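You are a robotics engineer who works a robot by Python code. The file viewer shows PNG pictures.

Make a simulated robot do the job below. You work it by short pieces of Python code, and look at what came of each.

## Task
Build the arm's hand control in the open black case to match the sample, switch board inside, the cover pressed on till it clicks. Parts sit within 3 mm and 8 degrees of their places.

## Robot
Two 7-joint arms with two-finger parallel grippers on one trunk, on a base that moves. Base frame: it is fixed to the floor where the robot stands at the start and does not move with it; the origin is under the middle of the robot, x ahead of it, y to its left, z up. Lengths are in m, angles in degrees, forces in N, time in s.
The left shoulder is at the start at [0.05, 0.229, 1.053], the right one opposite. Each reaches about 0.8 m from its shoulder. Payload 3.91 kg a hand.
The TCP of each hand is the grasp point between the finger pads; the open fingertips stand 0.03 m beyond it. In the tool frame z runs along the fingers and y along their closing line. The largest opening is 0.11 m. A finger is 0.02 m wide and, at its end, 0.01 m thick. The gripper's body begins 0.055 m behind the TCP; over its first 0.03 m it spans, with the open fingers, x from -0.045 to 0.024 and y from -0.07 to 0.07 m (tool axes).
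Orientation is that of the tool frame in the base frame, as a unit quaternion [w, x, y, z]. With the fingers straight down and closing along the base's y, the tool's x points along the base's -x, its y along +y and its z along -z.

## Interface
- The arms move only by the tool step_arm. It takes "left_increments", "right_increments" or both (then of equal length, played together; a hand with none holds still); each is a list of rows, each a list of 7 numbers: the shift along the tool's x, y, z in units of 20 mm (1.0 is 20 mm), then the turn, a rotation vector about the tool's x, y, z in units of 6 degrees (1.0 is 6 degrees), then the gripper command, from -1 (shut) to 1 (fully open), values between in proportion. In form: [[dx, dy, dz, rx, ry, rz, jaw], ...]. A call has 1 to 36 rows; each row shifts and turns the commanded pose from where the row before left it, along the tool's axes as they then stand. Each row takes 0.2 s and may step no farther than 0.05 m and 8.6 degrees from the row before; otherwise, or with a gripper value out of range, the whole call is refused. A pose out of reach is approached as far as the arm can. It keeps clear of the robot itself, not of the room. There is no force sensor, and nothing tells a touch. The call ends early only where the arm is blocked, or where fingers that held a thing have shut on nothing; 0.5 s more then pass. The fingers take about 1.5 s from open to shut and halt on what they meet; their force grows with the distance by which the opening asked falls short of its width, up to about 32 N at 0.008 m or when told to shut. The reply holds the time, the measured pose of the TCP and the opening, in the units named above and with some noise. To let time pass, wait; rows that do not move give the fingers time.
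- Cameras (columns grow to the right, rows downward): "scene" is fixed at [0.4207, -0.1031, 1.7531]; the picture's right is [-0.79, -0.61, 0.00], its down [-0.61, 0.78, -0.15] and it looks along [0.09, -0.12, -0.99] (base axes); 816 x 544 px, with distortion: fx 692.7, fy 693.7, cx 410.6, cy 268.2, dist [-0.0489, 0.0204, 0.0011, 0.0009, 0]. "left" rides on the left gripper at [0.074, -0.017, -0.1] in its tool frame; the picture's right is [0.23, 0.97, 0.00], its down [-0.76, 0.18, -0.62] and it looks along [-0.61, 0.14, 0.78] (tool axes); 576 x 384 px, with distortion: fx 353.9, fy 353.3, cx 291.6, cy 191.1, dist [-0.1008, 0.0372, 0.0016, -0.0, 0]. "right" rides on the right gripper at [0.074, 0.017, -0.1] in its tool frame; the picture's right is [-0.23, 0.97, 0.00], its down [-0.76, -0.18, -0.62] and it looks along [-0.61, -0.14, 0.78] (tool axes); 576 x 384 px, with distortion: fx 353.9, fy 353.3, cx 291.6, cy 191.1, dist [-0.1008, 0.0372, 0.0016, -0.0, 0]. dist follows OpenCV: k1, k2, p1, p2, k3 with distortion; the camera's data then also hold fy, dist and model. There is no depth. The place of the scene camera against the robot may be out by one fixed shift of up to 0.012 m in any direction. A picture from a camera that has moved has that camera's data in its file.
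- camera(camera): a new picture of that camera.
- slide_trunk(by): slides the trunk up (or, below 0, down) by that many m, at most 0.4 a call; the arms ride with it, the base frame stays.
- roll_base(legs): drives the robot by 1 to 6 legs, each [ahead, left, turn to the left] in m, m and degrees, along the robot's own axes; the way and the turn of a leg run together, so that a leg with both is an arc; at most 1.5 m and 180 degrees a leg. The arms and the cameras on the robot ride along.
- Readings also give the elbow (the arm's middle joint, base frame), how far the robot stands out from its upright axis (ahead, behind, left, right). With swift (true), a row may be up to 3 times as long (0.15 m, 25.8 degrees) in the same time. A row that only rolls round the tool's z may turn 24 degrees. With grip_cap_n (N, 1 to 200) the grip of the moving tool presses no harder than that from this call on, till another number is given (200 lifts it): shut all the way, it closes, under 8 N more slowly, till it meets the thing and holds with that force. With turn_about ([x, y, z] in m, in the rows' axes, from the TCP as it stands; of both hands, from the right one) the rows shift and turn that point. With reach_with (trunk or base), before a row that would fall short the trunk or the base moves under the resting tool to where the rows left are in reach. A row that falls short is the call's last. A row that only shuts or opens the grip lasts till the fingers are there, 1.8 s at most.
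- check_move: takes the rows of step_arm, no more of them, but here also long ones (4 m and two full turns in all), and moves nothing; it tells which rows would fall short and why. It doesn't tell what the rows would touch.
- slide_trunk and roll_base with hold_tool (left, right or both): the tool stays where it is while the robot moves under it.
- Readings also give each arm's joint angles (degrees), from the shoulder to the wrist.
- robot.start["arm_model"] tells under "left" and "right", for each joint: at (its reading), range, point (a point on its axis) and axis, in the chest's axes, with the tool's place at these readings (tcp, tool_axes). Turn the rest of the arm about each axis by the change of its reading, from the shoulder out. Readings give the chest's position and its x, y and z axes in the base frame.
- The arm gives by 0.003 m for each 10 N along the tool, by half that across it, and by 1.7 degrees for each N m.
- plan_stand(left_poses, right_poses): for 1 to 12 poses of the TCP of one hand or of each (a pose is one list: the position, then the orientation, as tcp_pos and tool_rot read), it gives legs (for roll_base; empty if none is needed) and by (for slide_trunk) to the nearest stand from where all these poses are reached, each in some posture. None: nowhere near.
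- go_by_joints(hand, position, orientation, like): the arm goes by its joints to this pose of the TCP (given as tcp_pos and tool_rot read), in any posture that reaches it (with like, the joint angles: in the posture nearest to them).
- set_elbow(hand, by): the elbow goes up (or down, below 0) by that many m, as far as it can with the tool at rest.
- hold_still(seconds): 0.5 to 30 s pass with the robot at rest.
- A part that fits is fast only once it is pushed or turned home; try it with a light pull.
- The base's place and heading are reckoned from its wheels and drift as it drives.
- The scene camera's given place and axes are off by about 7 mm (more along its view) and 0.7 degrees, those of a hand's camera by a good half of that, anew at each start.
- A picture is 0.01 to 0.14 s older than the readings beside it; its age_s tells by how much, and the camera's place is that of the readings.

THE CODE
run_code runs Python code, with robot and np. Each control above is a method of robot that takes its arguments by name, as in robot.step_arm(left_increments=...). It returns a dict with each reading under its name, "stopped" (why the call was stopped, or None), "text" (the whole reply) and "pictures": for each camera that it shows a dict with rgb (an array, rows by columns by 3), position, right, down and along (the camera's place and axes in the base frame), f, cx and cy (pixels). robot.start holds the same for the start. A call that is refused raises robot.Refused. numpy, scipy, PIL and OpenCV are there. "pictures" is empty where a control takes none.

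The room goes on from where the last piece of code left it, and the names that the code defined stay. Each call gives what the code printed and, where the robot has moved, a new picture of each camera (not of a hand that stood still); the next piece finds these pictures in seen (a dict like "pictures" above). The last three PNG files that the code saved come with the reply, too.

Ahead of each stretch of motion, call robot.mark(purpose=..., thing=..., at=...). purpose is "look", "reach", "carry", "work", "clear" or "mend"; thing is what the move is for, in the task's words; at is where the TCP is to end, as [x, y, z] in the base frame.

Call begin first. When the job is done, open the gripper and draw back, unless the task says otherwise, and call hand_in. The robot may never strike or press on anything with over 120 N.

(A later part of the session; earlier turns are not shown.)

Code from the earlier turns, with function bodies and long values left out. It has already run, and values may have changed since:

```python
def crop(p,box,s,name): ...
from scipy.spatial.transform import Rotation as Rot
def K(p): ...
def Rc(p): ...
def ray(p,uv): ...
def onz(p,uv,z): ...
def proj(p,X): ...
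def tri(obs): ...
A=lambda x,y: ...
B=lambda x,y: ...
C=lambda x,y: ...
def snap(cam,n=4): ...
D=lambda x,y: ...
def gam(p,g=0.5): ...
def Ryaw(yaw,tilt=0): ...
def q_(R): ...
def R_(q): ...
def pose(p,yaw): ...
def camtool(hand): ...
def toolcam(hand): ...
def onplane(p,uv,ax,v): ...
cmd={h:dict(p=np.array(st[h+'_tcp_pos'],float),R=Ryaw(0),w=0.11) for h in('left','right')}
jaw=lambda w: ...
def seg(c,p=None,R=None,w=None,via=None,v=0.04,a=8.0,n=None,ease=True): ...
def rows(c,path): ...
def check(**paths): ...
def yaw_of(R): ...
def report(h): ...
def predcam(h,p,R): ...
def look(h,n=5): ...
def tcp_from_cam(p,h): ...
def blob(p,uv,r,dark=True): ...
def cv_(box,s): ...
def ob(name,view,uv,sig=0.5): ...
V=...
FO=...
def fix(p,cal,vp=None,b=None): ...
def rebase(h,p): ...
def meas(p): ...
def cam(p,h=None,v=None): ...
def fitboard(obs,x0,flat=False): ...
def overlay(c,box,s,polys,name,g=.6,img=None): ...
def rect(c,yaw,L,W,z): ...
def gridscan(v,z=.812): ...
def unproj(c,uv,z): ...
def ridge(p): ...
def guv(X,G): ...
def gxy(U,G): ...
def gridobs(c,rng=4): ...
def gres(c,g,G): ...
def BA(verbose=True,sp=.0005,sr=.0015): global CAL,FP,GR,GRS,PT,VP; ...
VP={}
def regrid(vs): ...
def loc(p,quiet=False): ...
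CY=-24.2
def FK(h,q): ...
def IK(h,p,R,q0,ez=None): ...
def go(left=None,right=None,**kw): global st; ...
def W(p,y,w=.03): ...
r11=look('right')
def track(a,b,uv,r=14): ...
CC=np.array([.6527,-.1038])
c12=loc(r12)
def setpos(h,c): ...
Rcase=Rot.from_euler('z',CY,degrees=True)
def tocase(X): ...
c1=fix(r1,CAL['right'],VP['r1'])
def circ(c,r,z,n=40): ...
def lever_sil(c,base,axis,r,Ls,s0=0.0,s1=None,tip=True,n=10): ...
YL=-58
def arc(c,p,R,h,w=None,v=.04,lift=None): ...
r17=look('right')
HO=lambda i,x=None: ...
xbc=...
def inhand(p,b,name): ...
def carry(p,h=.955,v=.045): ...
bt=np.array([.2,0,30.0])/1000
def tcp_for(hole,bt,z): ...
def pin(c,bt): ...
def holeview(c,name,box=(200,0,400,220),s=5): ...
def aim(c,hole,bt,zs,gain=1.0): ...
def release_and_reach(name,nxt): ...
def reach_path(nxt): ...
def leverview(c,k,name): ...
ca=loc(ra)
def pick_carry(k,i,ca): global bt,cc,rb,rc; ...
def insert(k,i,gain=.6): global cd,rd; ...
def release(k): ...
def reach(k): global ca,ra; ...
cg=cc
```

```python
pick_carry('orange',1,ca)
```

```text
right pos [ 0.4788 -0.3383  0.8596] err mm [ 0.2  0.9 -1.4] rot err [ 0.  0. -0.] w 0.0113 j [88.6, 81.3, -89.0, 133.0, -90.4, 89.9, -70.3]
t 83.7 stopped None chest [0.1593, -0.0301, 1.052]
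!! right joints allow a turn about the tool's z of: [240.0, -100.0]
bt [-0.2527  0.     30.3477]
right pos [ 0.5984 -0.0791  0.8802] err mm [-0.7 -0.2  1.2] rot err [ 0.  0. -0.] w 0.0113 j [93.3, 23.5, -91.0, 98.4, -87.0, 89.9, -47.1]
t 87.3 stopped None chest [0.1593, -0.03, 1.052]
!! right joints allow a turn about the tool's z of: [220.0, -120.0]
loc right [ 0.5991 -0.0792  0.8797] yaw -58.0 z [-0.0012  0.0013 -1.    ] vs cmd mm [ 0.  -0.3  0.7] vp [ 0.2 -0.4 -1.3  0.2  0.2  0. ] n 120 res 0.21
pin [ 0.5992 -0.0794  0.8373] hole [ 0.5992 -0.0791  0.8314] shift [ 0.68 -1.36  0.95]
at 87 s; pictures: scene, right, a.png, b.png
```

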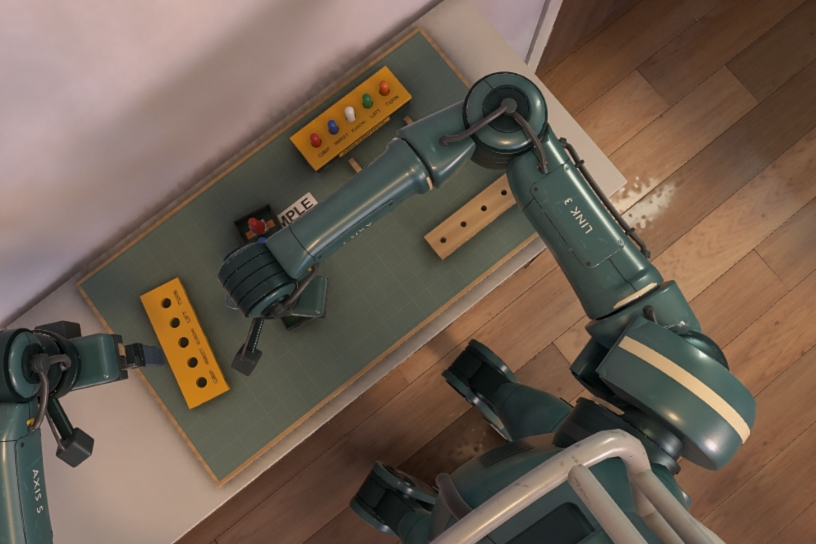

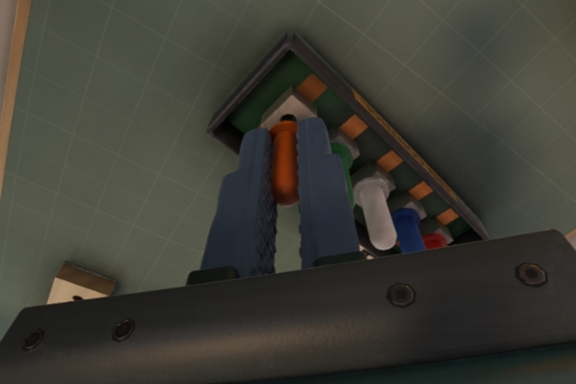

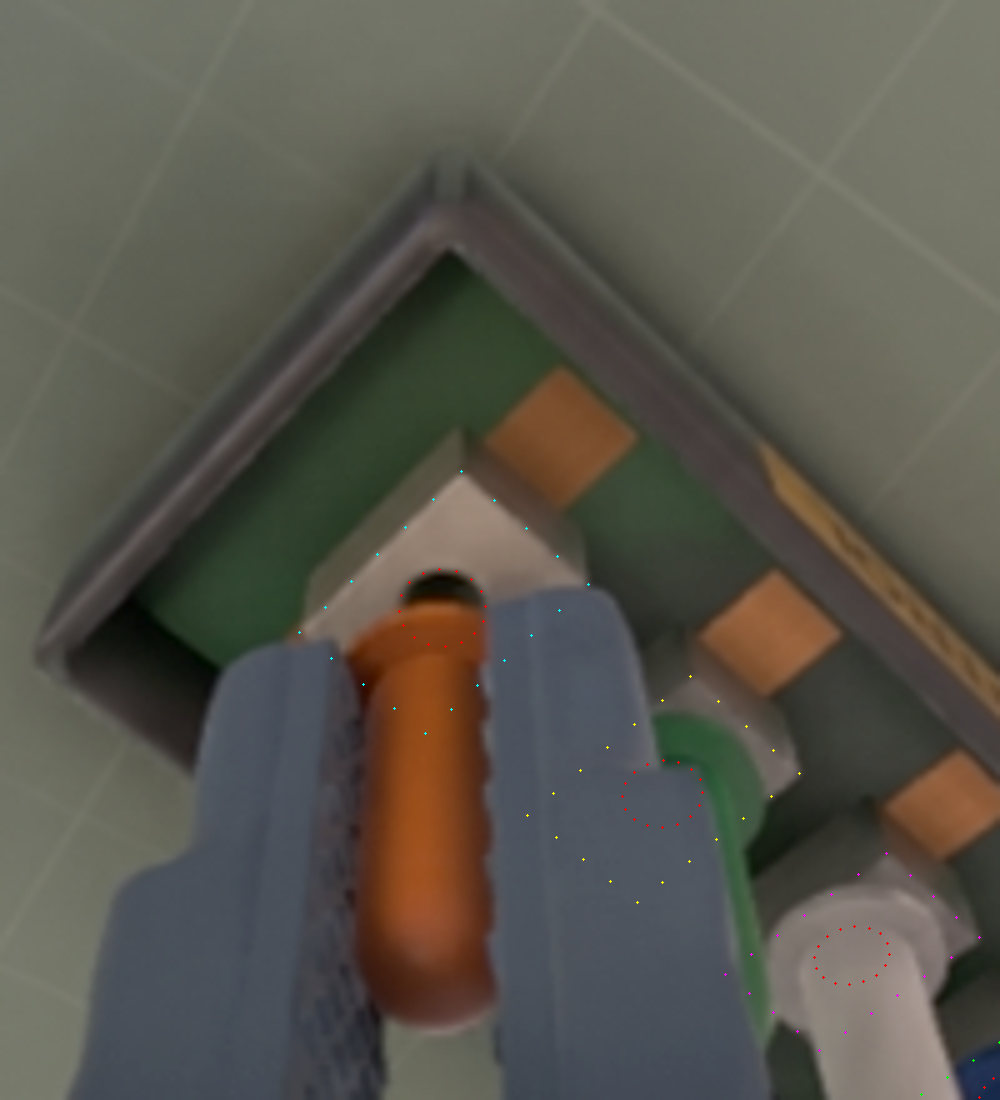

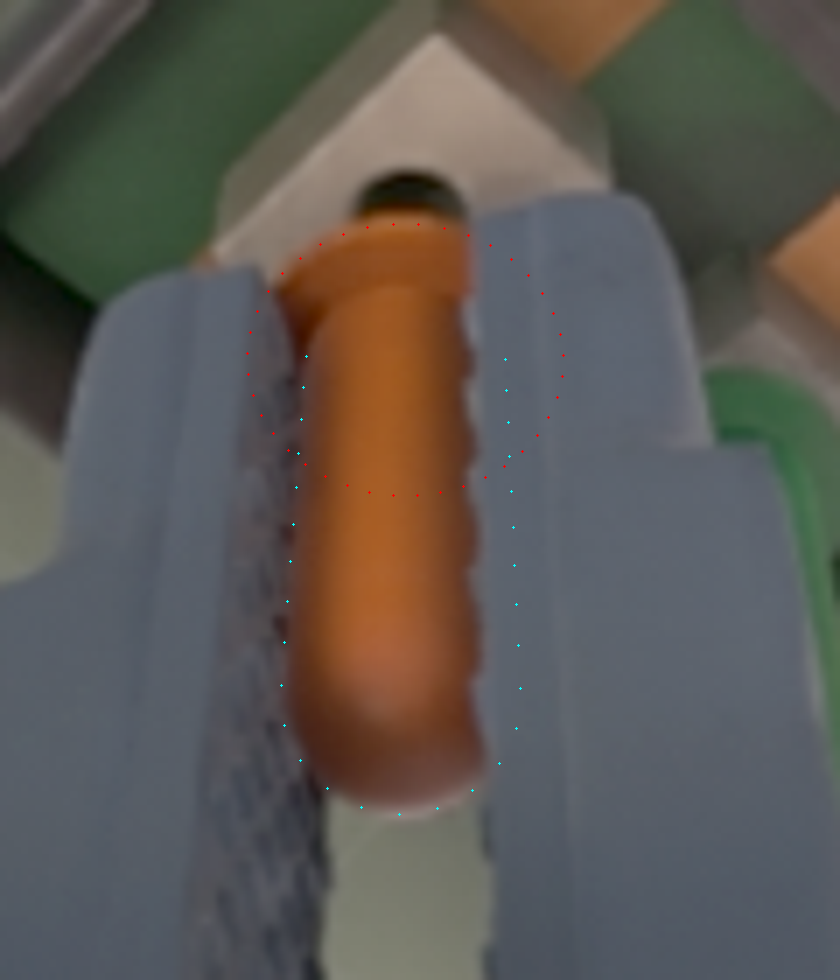

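```python
co=cc
insert('orange',1,.8)
for p,y in [((.52,-.26,.95),0),((.53,-.26,.93),10),((.53,-.27,.93),25),((.50,-.24,.93),0)]:
    print(p,y,proj(predcam('right',p,Ryaw(y)),rect(CC,CY,.17,.058,.835)).round().tolist())
CVC=np.mean([PT[f'c{i}'] for i in range(1,6)],0); d=PT['c5']-PT['c1']; CVY=np.degrees(np.arctan2(d[1],d[0])); print(CVC,CVY,np.mean([PT['cv'+k] for k in 'ABCD'],0))
overlay(c12,(516,60,576,190),8,[rect(CVC,CVY,.17,.058,z) for z in(.8245,.8165,.813)],'b.png',.7)
overlay(c1,(536,150,576,210),16,[rect(CVC,CVY,.17,.058,z) for z in(.8245,.8165,.813)],'c.png',.7)
```

```text
trim mm [0.03 0.23]
right pos [ 0.599  -0.0788  0.8655] err mm [-0.1 -0.1 -1.5] rot err [ 0.  0. -0.] w 0.0113 j [92.0, 23.5, -91.8, 98.5, -88.3, 88.8, -47.0]
t 88.4 stopped None chest [0.1593, -0.0301, 1.052]
!! right joints allow a turn about the tool's z of: [220.0, -120.0]
loc right [ 0.5991 -0.0792  0.8667] yaw -57.97 z [-0.0008  0.0008 -1.    ] vs cmd mm [-0.  -0.5 -0.3] vp [-0.3 -0.   0.7  1.6  1.1  1.8] n 111 res 0.26
pin [ 0.5992 -0.0794  0.8243] shift [-0.22 -0.27  0.98]
right pos [ 0.5981 -0.078   0.863 ] err mm [-1.   0.7  7. ] rot err [-0.06 -0.1  -0.  ] w 0.0113 j [91.6, 23.4, -92.0, 98.4, -88.9, 88.4, -46.9]
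t 89.2 stopped None chest [0.158, -0.0305, 1.0536]
!! right joints allow a turn about the tool's z of: [220.0, -120.0]
loc right [ 0.5988 -0.0788  0.8636] yaw -58.03 z [ 0.0024  0.0018 -1.    ] vs cmd mm [-0.3 -0.1  7.6] vp [-0.8 -0.1 -0.1  0.3  0.2  0.5] n 106 res 0.26
pin [ 0.5991 -0.0789  0.8212] shift [ 0.09 -0.46  0.93]
(0.52, -0.26, 0.95) 0 [[552.0, 83.0], [624.0, 101.0], [493.0, 262.0], [439.0, 255.0]]
(0.53, -0.26, 0.93) 10 [[551.0, 124.0], [612.0, 152.0], [459.0, 293.0], [408.0, 280.0]]
(0.53, -0.27, 0.93) 25 [[522.0, 179.0], [560.0, 214.0], [401.0, 315.0], [360.0, 296.0]]
(0.5, -0.24, 0.93) 0 [[533.0, 130.0], [605.0, 146.0], [478.0, 295.0], [423.0, 289.0]]
[0.6908 0.0564 0.8245] -25.452283670881485 [0.6903 0.0562 0.8249]
at 89 s; pictures: scene, right, a.png, b.png, c.png
```

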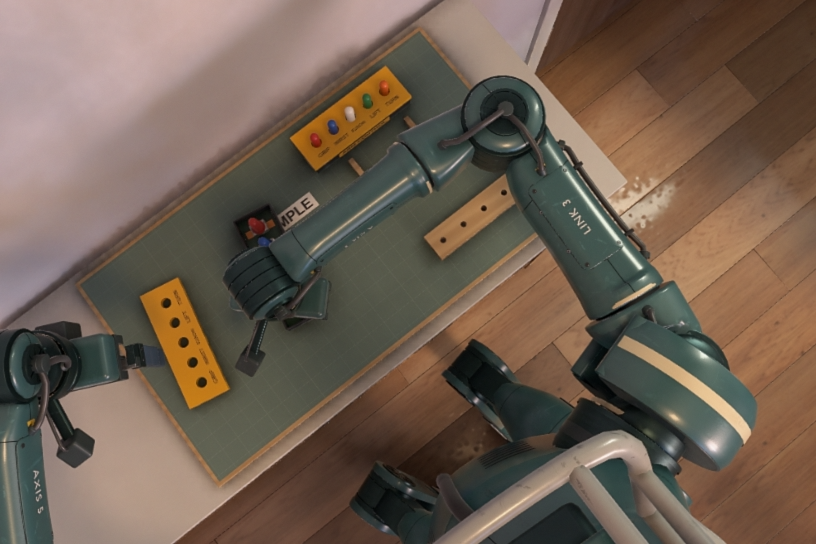

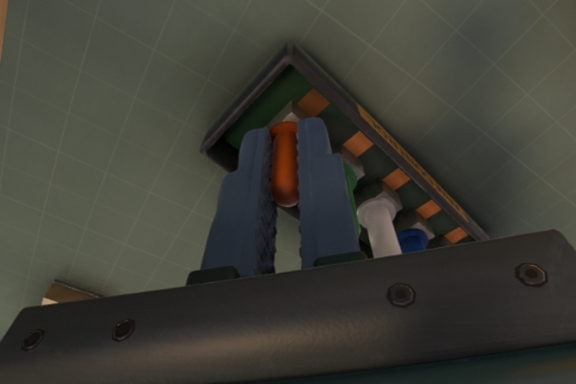

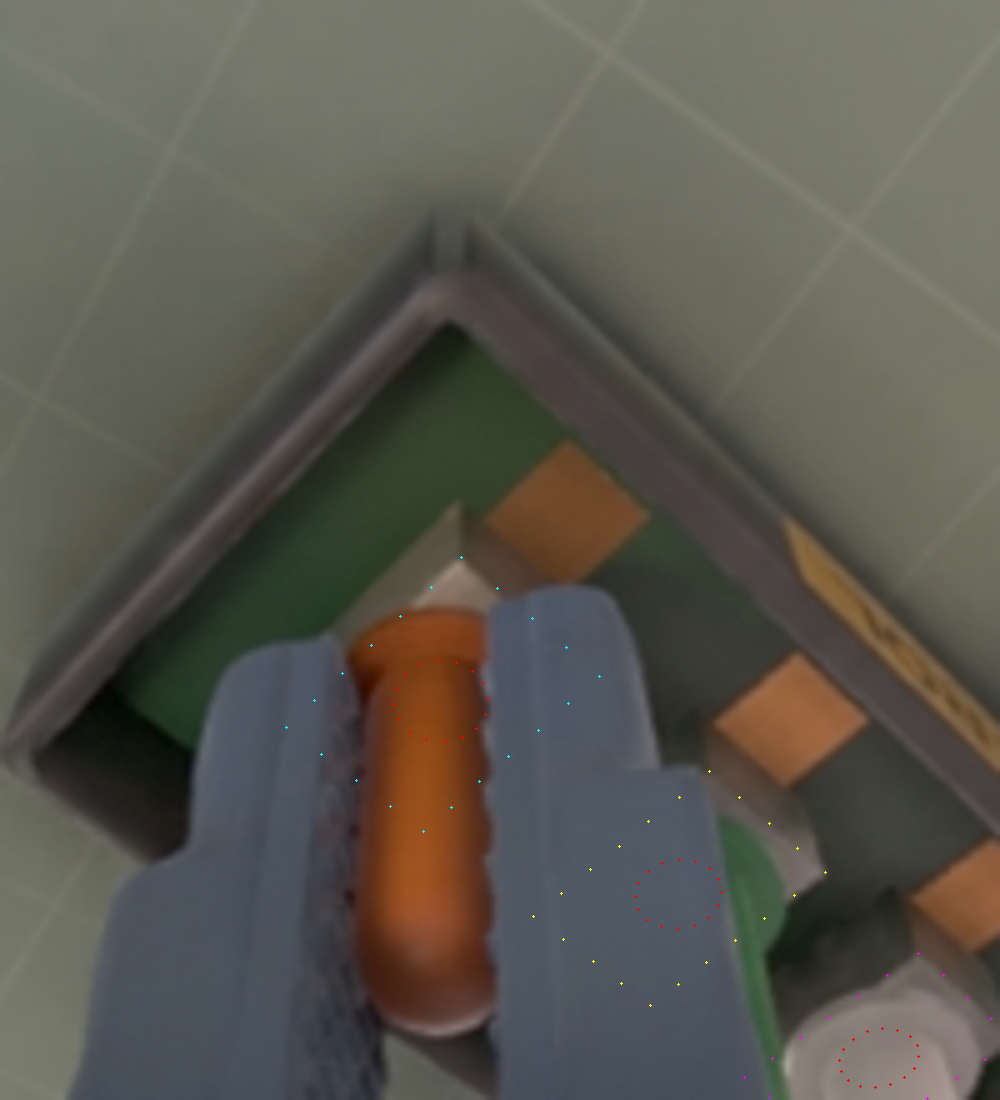

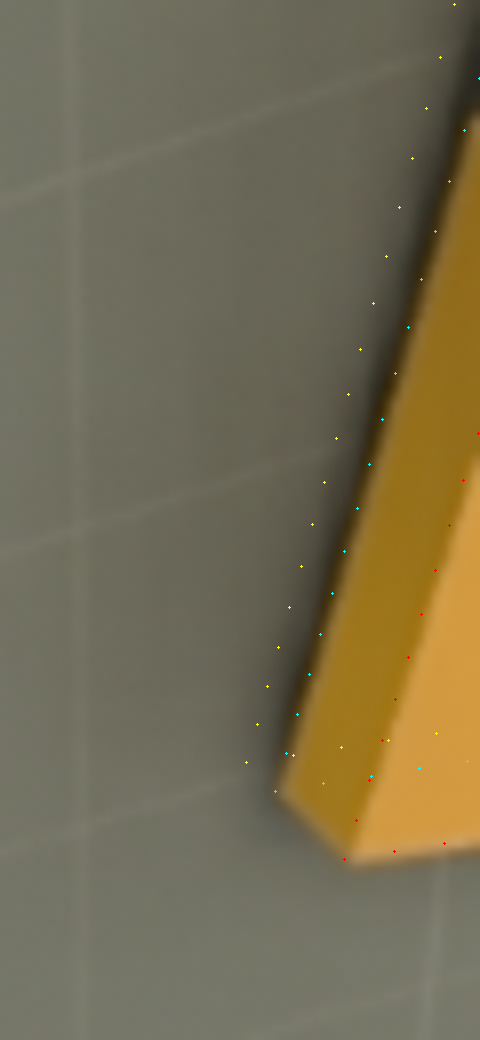

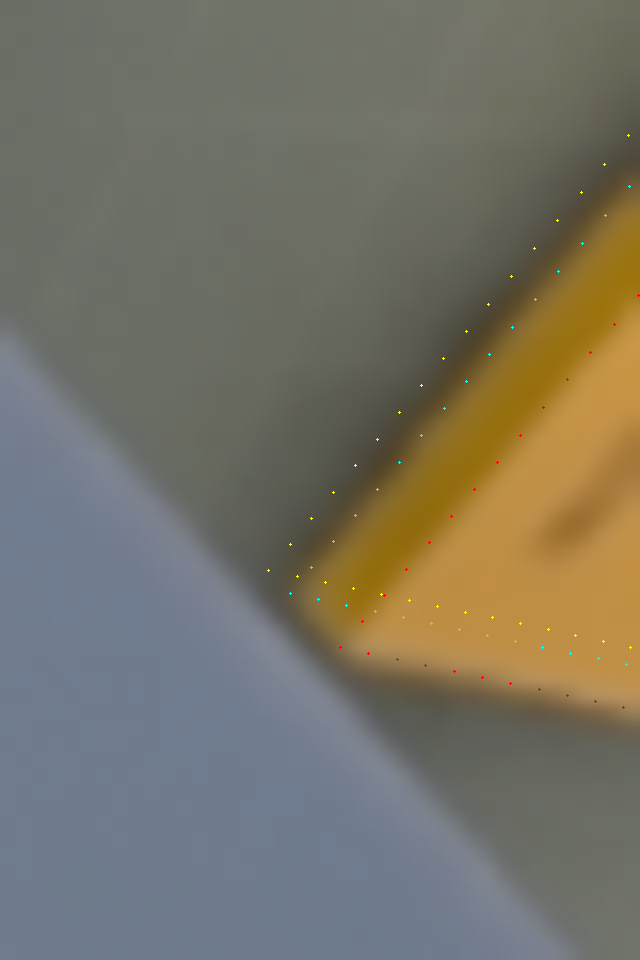

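```python
def fromcase(u,v,z): return np.r_[(Rcase.apply([u,v,0])+[*CC,0])[:2],z]
for u,v,z,y in [(-.04,-.19,1.0,-10),(-.02,-.19,1.0,0),(-.02,-.19,1.02,-10),(0,-.19,.98,15),(0,-.19,1.0,10),(-.04,-.19,1.04,-15)]:
    p=fromcase(u,v,z); print(p,y,proj(predcam('right',p,Ryaw(y)),rect(CC,CY,.17,.058,.835)).round().tolist())
route=[W((*CVC[:2],.90),CVY),W((*CVC[:2],.845),CVY),W((*CVC[:2],.92),CVY),W((.68,.01,.93),50),W((.665,-.06,.93),110),W((*CC,.925),155.8),W((*CC,.845),155.8)]
check(left=route)
```

```text
[ 0.5383 -0.2607  1.    ] -10 [[527.0, -10.0], [607.0, -6.0], [512.0, 186.0], [456.0, 185.0]]
[ 0.5566 -0.2689  1.    ] 0 [[534.0, 5.0], [603.0, 24.0], [486.0, 199.0], [433.0, 190.0]]
[ 0.5566 -0.2689  1.02  ] -10 [[523.0, -46.0], [604.0, -43.0], [510.0, 158.0], [455.0, 156.0]]
[ 0.5748 -0.2771  0.98  ] 15 [[550.0, 53.0], [600.0, 89.0], [451.0, 233.0], [405.0, 214.0]]
[ 0.5748 -0.2771  1.    ] 10 [[541.0, 23.0], [597.0, 54.0], [462.0, 208.0], [415.0, 192.0]]
[ 0.5383 -0.2607  1.04  ] -15 [[500.0, -39.0], [577.0, -43.0], [510.0, 148.0], [456.0, 150.0]]
left hand would fall short: row 4, 5, 6, 7 (row 4: the arm would meet the other arm; short by 0.017 m and 26.0 degrees; the last pose is in reach with the trunk moved by -0.25 m; with reach_with the robot looks for a place from which the rows are in reach)
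at 89 s; pictures: scene
```

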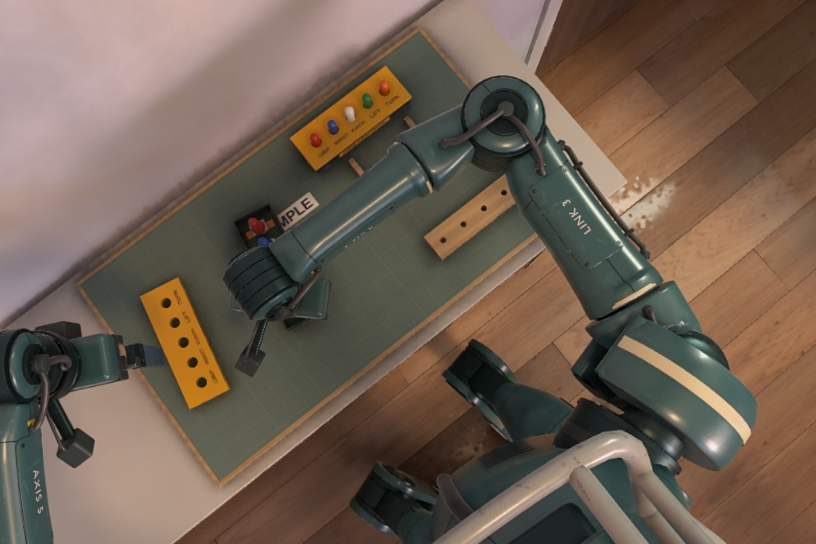

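```python
release('orange')
l9=look('left'); cl9=loc(l9); cmd['left'].update(p=cl9['tcp'].copy(),R=cl9['R'])
p=cmd['right']['p']
PR=[W((p[0],p[1],z),YL,.025) for z in(.872,.889,.91)]
PR+=seg(PR[-1],(.545,-.265,.995),Ryaw(5),via=[(p[0],p[1],.96)])
PL=seg(cmd['left'],(*CVC[:2],.885),Ryaw(CVY),w=.076,n=len(PR))
robot.mark(purpose="reach",thing="cover",at=[float(CVC[0]),float(CVC[1]),.8455])
go(left=PL,right=PR)
l10=look('left'); cl10=loc(l10); r30=look('right'); c30=loc(r30)
check(left=route)
CH=lambda i:CVC+Rot.from_euler('z',CVY,degrees=True).apply([.03*(i-3),0,0])
overlay(cl10,(160,0,440,260),4,[rect(CVC,CVY,.17,.058,.8245),np.concatenate([circ(CH(i),.0072,.8245,24) for i in range(1,6)])],'a.png',.7)
Z=np.array([0,0,1.])
def levers(c): return np.concatenate([lever_sil(c,np.r_[HO(i)[:2],.8335],Z,.006,.032)[0] for i in range(1,6)])
overlay(c30,(396,0,576,240),5,[rect(CC,CY,.17,.058,.834),levers(c30)],'b.png',.6)
```

```text
right pos [ 0.5978 -0.0771  0.8618] err mm [-1.3  1.6 -1.7] rot err [ 0.1  -0.06 -0.  ] w 0.0249 j [91.6, 23.4, -92.0, 98.5, -88.8, 88.5, -46.8]
t 89.9 stopped None chest [0.1596, -0.0287, 1.0517]
!! right joints allow a turn about the tool's z of: [220.0, -120.0]
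loc left [0.6987 0.1102 0.991 ] yaw -39.71 z [-0.002   0.0026 -1.    ] vs cmd mm [-1.3  0.2  1. ] vp [ 0.1  0.4 -0.2  0.4 -1.4 -0.9] n 71 res 0.14
left pos [0.6903 0.0566 0.8841] err mm [-0.5  0.2 -0.9] rot err [ 0.   -0.    0.09] w 0.0761 j [92.9, 21.1, -90.3, 76.8, -87.6, 91.4, -149.8]
right pos [ 0.5448 -0.2637  0.9942] err mm [-0.2  1.3 -0.8] rot err [-0.23  0.1   0.07] w 0.0249 j [100.0, 56.8, -76.1, 115.3, -74.7, 107.3, -123.3]
t 92.7 stopped None chest [0.1597, -0.0288, 1.0515]
!! left joints allow a turn about the tool's z of: [20.0, -320.0]
!! right joints allow a turn about the tool's z of: [300.0, -50.0]
loc left [0.6904 0.0563 0.8855] yaw -25.47 z [-0.002   0.0001 -1.    ] vs cmd mm [-0.4 -0.1  0.5] vp [-0.7  0.2  1.  -0.7 -0.   0.3] n 52 res 0.23
loc right [ 0.5448 -0.2654  0.9947] yaw 4.99 z [-0.0033  0.0048 -1.    ] vs cmd mm [-0.2 -0.4 -0.3] vp [-0.9  0.7 -1.3 -1.1  0.9  0.7] n 159 res 0.17
every row is in reach
at 93 s; pictures: scene, right, left, a.png, b.png
```

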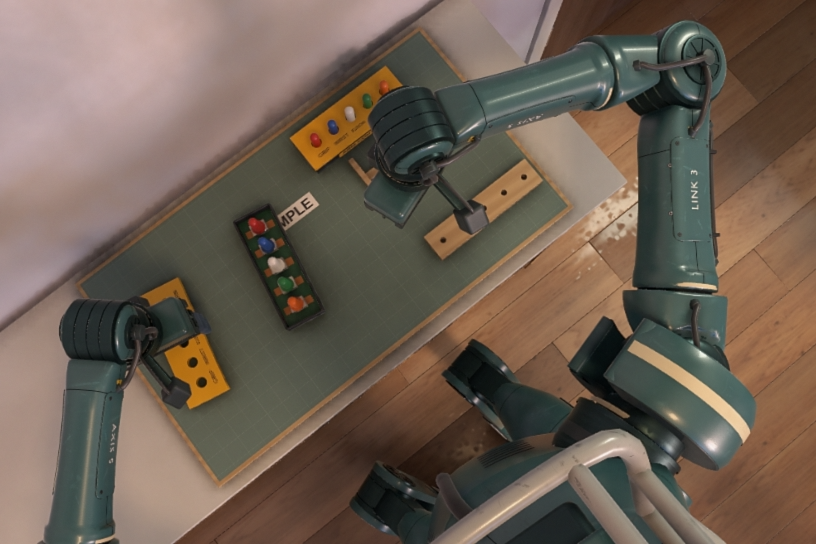

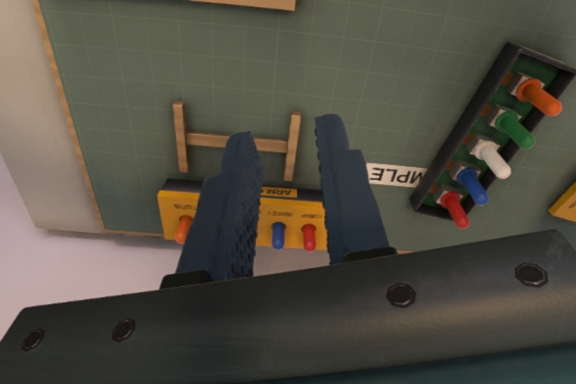

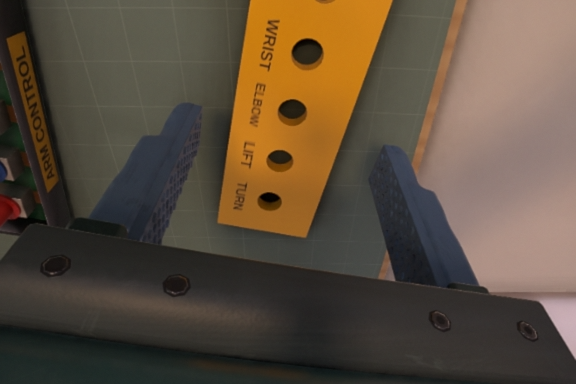

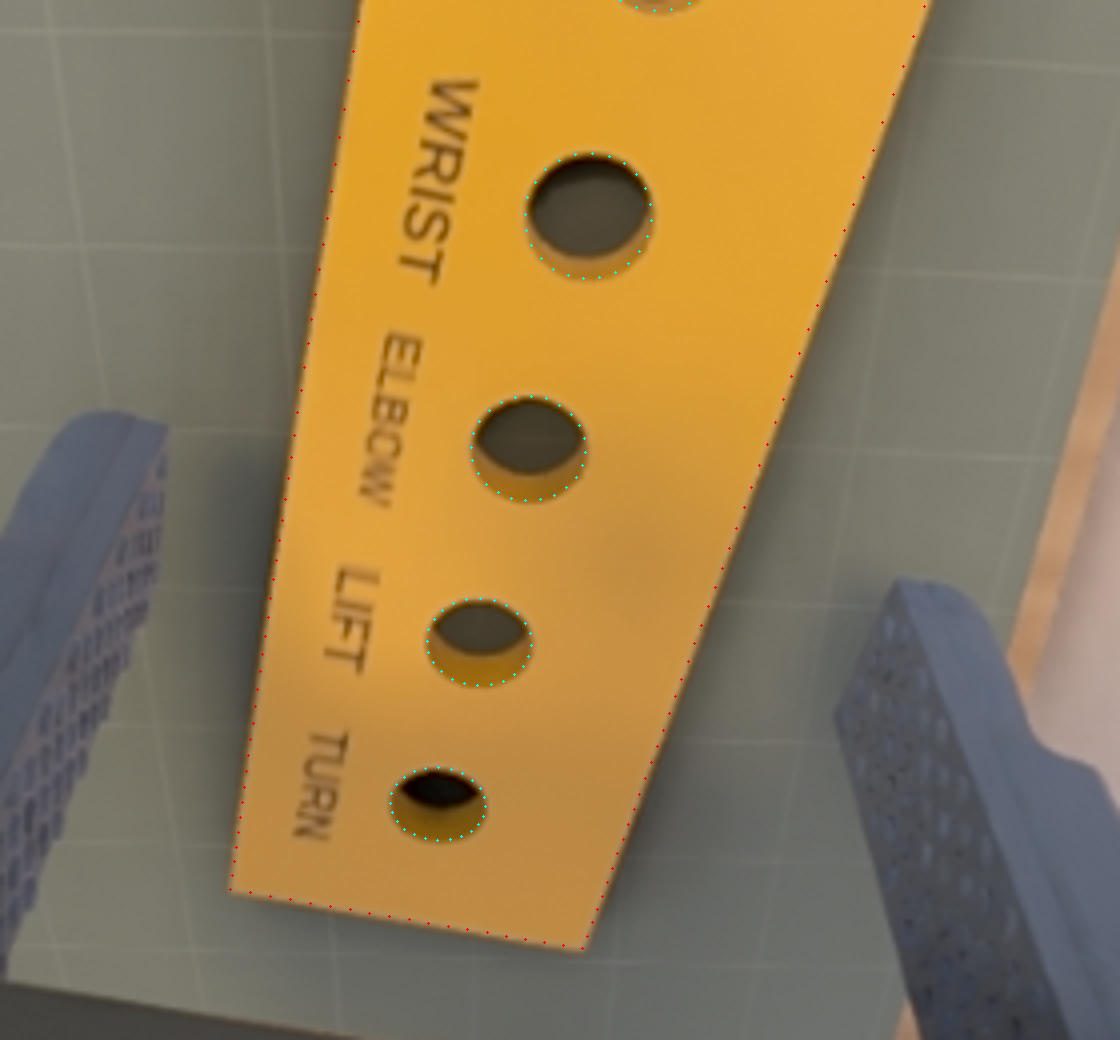

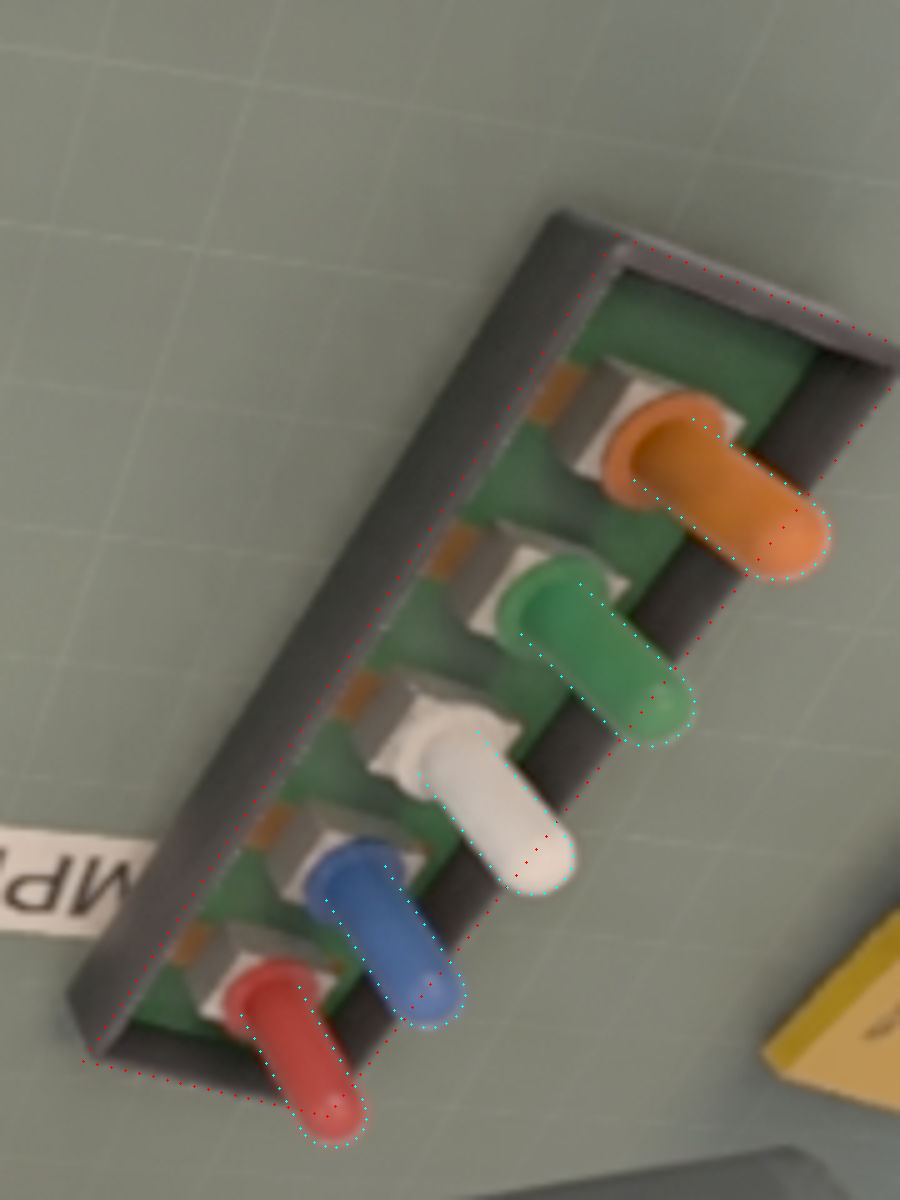

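```python
f10=cv_((160,0),4); V['l10']=(l10,'left'); VP['l10']=cl10['vp']
for i,u in [(2,(590,217)),(3,(529,450)),(4,(479,643)),(5,(438,805))]: ob(f'c{i}','l10',f10(*u),.3)
ob('cvA','l10',f10(228,891)); ob('cvB','l10',f10(586,953))
FO+=[('left',1,-1,.076,f10(169,427)),('left',1,1,.076,f10(897,579)),('left',-1,1,.076,f10(833,715)),('left',-1,-1,.076,f10(159,592))]
regrid(['l10']); BA(False)
cl10=loc(l10); CVC=np.mean([PT[f'c{i}'] for i in range(1,6)],0); d=PT['c5']-PT['c2']; CVY=np.degrees(np.arctan2(d[1],d[0])); print(CVC,CVY,PT['c3'])
setpos('left',cl10)
go(left=[W((*CVC[:2],z),CVY,.076) for z in(.878,.866,.855,.8485,.8455)])
l11=look('left'); cl11=loc(l11); print('c3 in tool',cl11['R'].inv().apply(CVC-cl11['tcp'])*1000)
overlay(cl11,(160,0,440,260),4,[rect(CVC,CVY,.17,.058,CVC[2]),np.concatenate([circ(CH(i),.0074,CVC[2],24) for i in range(1,6)])],'a.png',.7)
```

```text
rms 0.6337189416821741 max 3.279014146231715
right [ 1.4474 -1.4609  0.5152 -3.668   2.4115  0.5656] +- [0.2 0.2 0.5 0.8 1.  1. ]
left [ 0.8883 -0.7384 -3.5928  0.225  -3.2642 -2.4494] +- [0.2 0.2 0.6 1.  1.2 1.2]
scene [  6.7489   3.4158 -10.2232  -1.6548  -8.7617   4.4897] +- [0.9 1.1 0.9 1.1 0.9 1.1]
base [-0.0002 -0.0011  0.0017] finger [-0.2975  0.5972  0.0026] grid -14.17123501751289 [ 22.3966  11.2611  25.0074  25.0091 812.7783]
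loc left [0.6908 0.0563 0.8852] yaw -25.47 z [-0.002   0.0002 -1.    ] vs cmd mm [-0.1 -0.1  0.2] vp [-0.4  0.2  0.7 -0.6  0.1  0.4] n 52 res 0.23
[0.6912 0.0564 0.8243] -25.586424183638908 [0.6912 0.0564 0.8241]
left pos [0.6911 0.0571 0.8443] err mm [-0.1  0.7 -1.2] rot err [ 0.    0.   -0.04] w 0.0761 j [89.2, 20.9, -92.0, 76.5, -90.2, 87.6, -149.9]
t 94.0 stopped None chest [0.1597, -0.0288, 1.0515]
!! left joints allow a turn about the tool's z of: [20.0, -320.0]
loc left [0.6916 0.0558 0.8449] yaw -25.47 z [-0.0019 -0.0002 -1.    ] vs cmd mm [ 0.4 -0.6 -0.6] vp [ 0.   0.2 -0.4  0.5  0.6 -1.5] n 40 res 0.14
c3 in tool [ 0.5825  0.4353 20.6457]
at 94 s; pictures: scene, left, a.png
```

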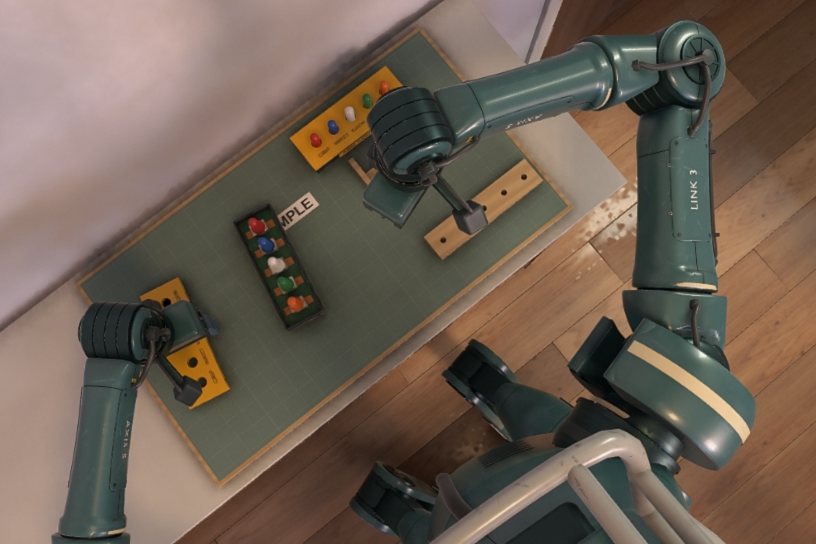

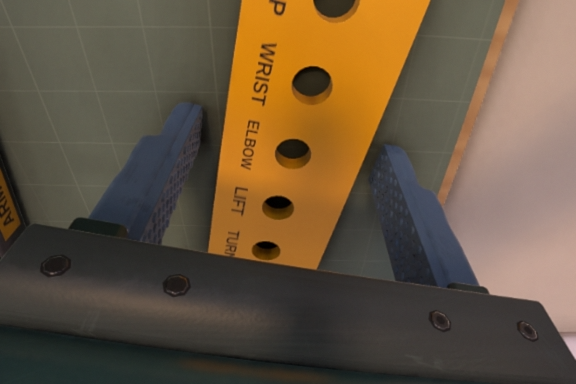

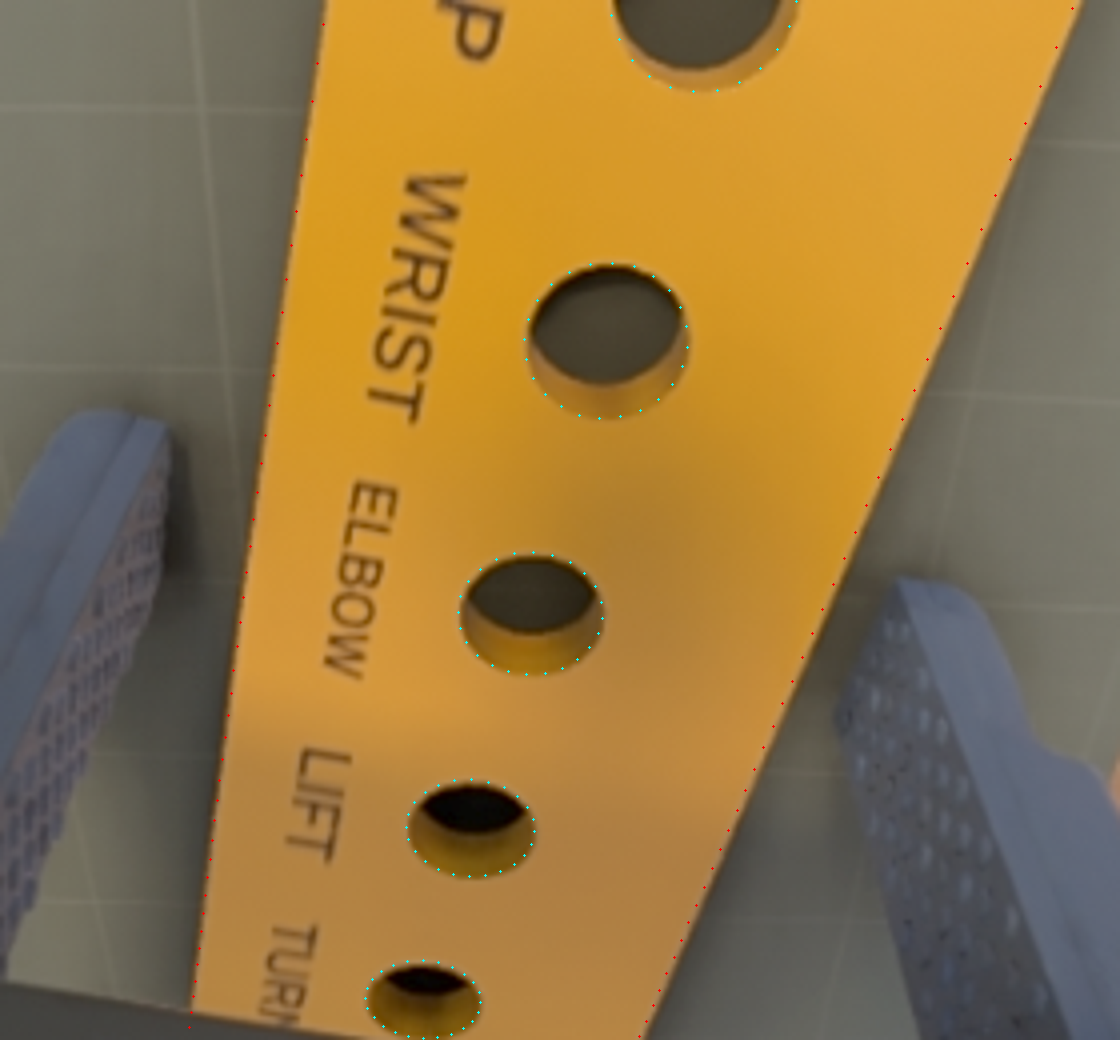

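```python
p=cmd['left']['p']
go(left=[W(p,CVY,0)],grip_cap_n=200)
l12=look('left'); cl12=loc(l12)
robot.mark(purpose="carry",thing="cover",at=[float(CC[0]),float(CC[1]),.863])
go(left=[W(p+[0,0,z],CVY,0) for z in(.003,.008,.014)])
l13=look('left'); cl13=loc(l13)
for u in[(311,85),(292,153),(277,207),(262,75)]: print(track(l11,l12,u,22),track(l12,l13,u,22))
for u in[(263,75),(250,145),(238,200)]: print(track(l12,l13,u,13))
cg2=loc(dict(cg,**{k:v for k,v in fix(cg,np.zeros(6)).items() if False}),True) if False else None
c30=loc(r30); c17=loc(r17); co=loc(rc); c11=loc(r11)
xbc[:3]+=[.0002,0,-.0002]; CC=np.array([.6530,-.1038])
overlay(co,(190,20,500,260),4,[rect(CC,CY,.170,.058,.8338),rect(CC,CY,.170,.058,.8128)],'a.png',.5)
overlay(c17,(170,120,390,280),5,[rect(CC,CY,.170,.058,.8338)],'b.png',.5)
```

```text
left pos [0.6912 0.0572 0.8443] err mm [ 0.   0.8 -1.2] rot err [-0.09  0.14 -0.04] w 0.057 j [89.2, 20.8, -92.0, 76.5, -90.2, 87.7, -149.9]
t 95.1 stopped None chest [0.1596, -0.0288, 1.0515]
!! left joints allow a turn about the tool's z of: [20.0, -320.0]
loc left [0.6917 0.0558 0.8449] yaw -25.47 z [-0.0022  0.0007 -1.    ] vs cmd mm [ 0.5 -0.6 -0.6] vp [ 0.2  0.1 -0.4  1.1  0.9 -1.5] n 39 res 0.15
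left pos [0.6905 0.0563 0.8594] err mm [-0.7 -0.1 -0.1] rot err [-0.09  0.14 -0.04] w 0.057 j [90.5, 21.1, -91.3, 76.9, -89.3, 89.1, -149.9]
t 96.1 stopped None chest [0.1597, -0.0288, 1.0515]
!! left joints allow a turn about the tool's z of: [20.0, -320.0]
loc left [0.691  0.0566 0.8594] yaw -25.52 z [-0.003   0.0006 -1.    ] vs cmd mm [-0.1  0.2 -0.1] vp [ 0.1 -0.1 -1.7  0.7  0.3 -0.2] n 39 res 0.15
[-1.64 -0.59  1.  ] [0.02 0.02 1.  ]
[-1.53 -0.47  1.  ] [-0.01  0.04  1.  ]
[-1.27 -0.19  1.  ] [0.08 0.06 1.  ]
[-1.69 -0.52  0.99] [-0.01 -0.    1.  ]
[-0.01  0.01  1.  ]
[ 0.   -0.01  0.99]
[-0.03  0.1   0.99]
loc right [ 0.5447 -0.2654  0.9947] yaw 4.98 z [-0.0033  0.0049 -1.    ] vs cmd mm [-0.3 -0.4 -0.3] vp [-1.   0.7 -1.3 -1.1  0.9  0.6] n 159 res 0.17
loc right [ 0.6526 -0.1035  0.8823] yaw -24.2 z [-0.0008  0.0005 -1.    ] vs cmd mm [-0.   0.4  0.3] vp [-1.1 -0.9 -0.1 -0.1  1.3  0.7] n 117 res 0.14
loc right [ 0.5993 -0.0792  0.8796] yaw -58.0 z [-0.0011  0.0013 -1.    ] vs cmd mm [ 0.2 -0.3  0.6] vp [ 0.4 -0.3 -1.4  0.2  0.2 -0. ] n 120 res 0.21
loc right [ 0.5852 -0.1569  0.8736] yaw -42.77 z [ 0.0026 -0.0014 -1.    ] vs cmd mm [-0.1  0.5 -0.4] vp [-2.2  0.2  0.1 -0.3  1.2 -0.5] n 77 res 0.2
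at 96 s; pictures: scene, left, a.png, b.png
```

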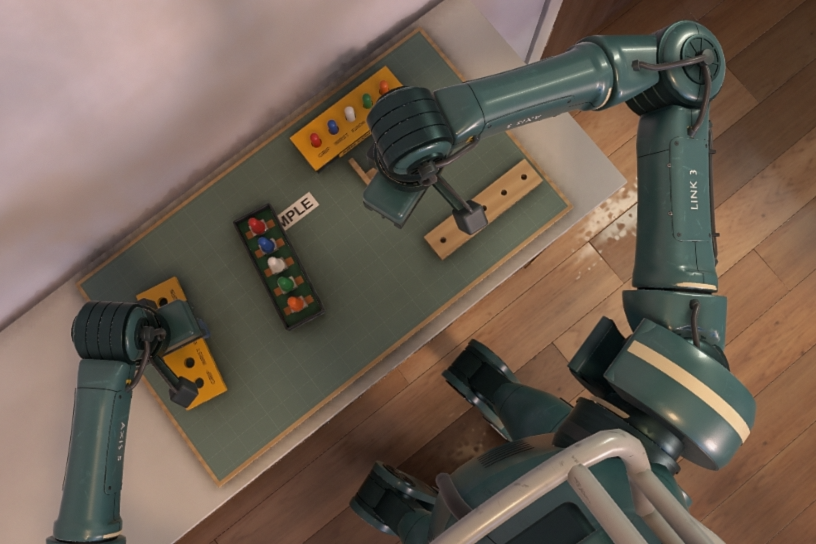

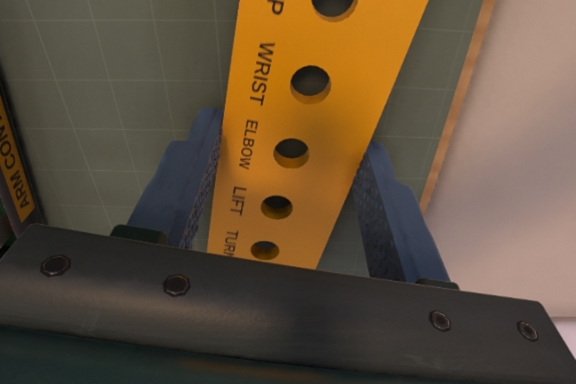

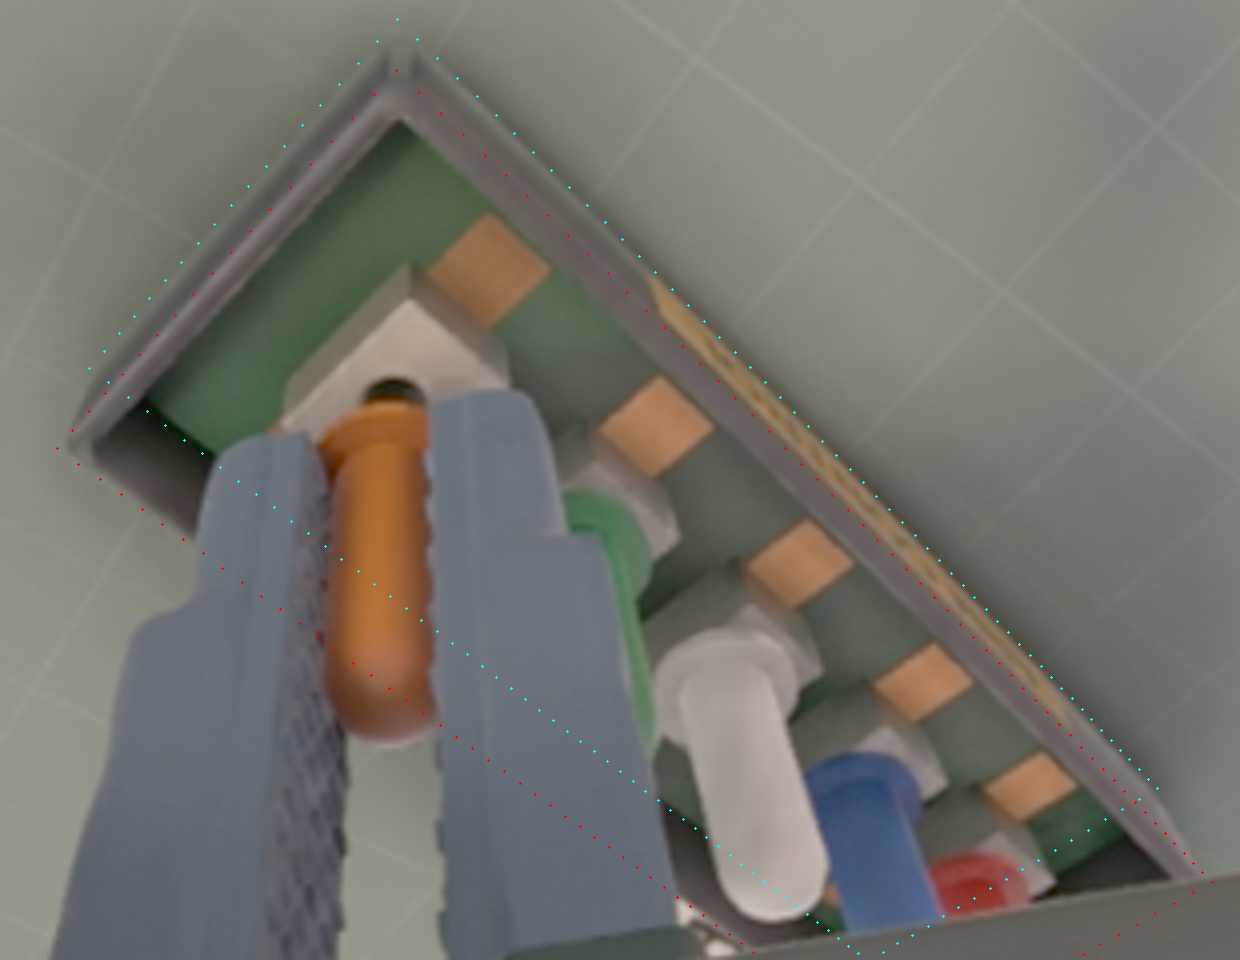

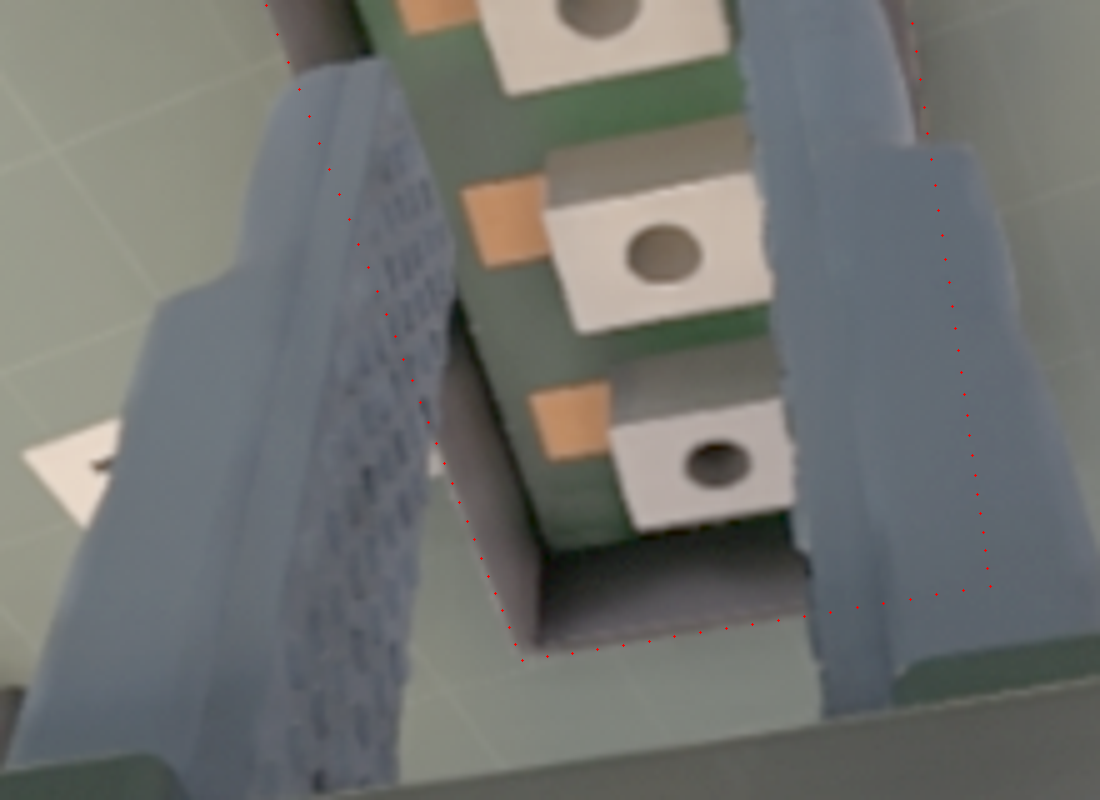

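```python
CC=np.array([.6532,-.1039]); AIM=np.array([.6535,-.1039]); YC=155.75
ct=np.array([.65,-.05,20.65])/1000
end=np.r_[AIM-Ryaw(YC).apply(ct)[:2],.912]; p0=cmd['left']['p'].copy()
n=24; wt=np.ones(n); wt[[0,-1]]=.4; wt[[1,-2]]=.8; s=np.cumsum(wt)/wt.sum()
sm=lambda x:(lambda t:t*t*(3-2*t))(np.clip(x,0,1))
P=[]
for si in s:
    xy=p0[:2]+(end[:2]-p0[:2])*sm((si-.25)/.75); z=p0[2]+(.92-p0[2])*sm(si/.48)-.008*sm((si-.85)/.15)
    P.append(W((*xy,z),CVY+(YC-CVY)*si,0))
print([(q['p'].round(3).tolist(),round(yaw_of(q['R']))) for q in P])
go(left=P)
l14=look('left'); cl14=loc(l14); r31=look('right'); c31=loc(r31)
for u in[(263,75),(250,145),(238,200)]: print(track(l12,l14,u,13))
def cover(c): return c['tcp']+c['R'].apply(ct)
print('cover',cover(cl14))
def coverviews(cl,cr):
    x=cover(cl); y=yaw_of(cl['R'])
    overlay(cl,(160,0,460,280),4,[rect(CC,CY,.17,.058,.8338),rect(x,y,.17,.058,x[2]),np.concatenate([circ(HO(i),.0074,x[2],24) for i in range(1,6)])],'a.png',.6)
    overlay(cr,(396,0,576,260),5,[rect(CC,CY,.17,.058,.8338),rect(x,y,.17,.058,x[2]),rect(x,y,.17,.058,x[2]-.008)],'b.png',.6)
coverviews(cl14,c31)
```

```text
[([0.691, 0.056, 0.86], -22), ([0.691, 0.056, 0.862], -16), ([0.691, 0.056, 0.866], -8), ([0.691, 0.056, 0.872], 0), ([0.691, 0.056, 0.88], 8), ([0.691, 0.056, 0.888], 17), ([0.691, 0.056, 0.897], 25), ([0.69, 0.052, 0.905], 33), ([0.689, 0.046, 0.911], 41), ([0.687, 0.038, 0.917], 49), ([0.684, 0.027, 0.92], 57), ([0.681, 0.015, 0.92], 65), ([0.678, 0.002, 0.92], 73), ([0.675, -0.012, 0.92], 81), ([0.671, -0.026, 0.92], 89), ([0.668, -0.041, 0.92], 97), ([0.665, -0.054, 0.92], 106), ([0.662, -0.067, 0.92], 114), ([0.659, -0.079, 0.92], 122), ([0.657, -0.088, 0.92], 130), ([0.655, -0.096, 0.918], 138), ([0.653, -0.101, 0.914], 146), ([0.653, -0.103, 0.912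], 153), ([0.653, -0.104, 0.912], 156)]
left pos [ 0.6537 -0.1031  0.9123] err mm [0.8 0.6 0.3] rot err [ 0.14  0.09 -0.12] w 0.057 j [99.0, -3.1, -94.2, 63.5, -80.0, 89.8, 42.0]
t 101.3 stopped None chest [0.1597, -0.0288, 1.0519]
!! left joints allow a turn about the tool's z of: [210.0, -130.0]
loc left [ 0.654  -0.1038  0.9118] yaw 155.89 z [ 0.0029  0.0011 -1.    ] vs cmd mm [ 1.2 -0.1 -0.2] vp [ 0.2  1.  -1.1  0.6  0.7  0.8] n 133 res 0.14
loc right [ 0.5449 -0.2651  0.9946] yaw 4.8 z [-0.0035  0.0027 -1.    ] vs cmd mm [-0.1 -0.1 -0.4] vp [-1.2  0.6  1.  -0.2 -0.3  0.4] n 138 res 0.17
[-0.05  0.01  0.99]
[0.09 0.11 0.73]
[-0.01  0.08  0.99]
cover [ 0.6547 -0.104   0.8912]
at 101 s; pictures: scene, left, a.png, b.png
```

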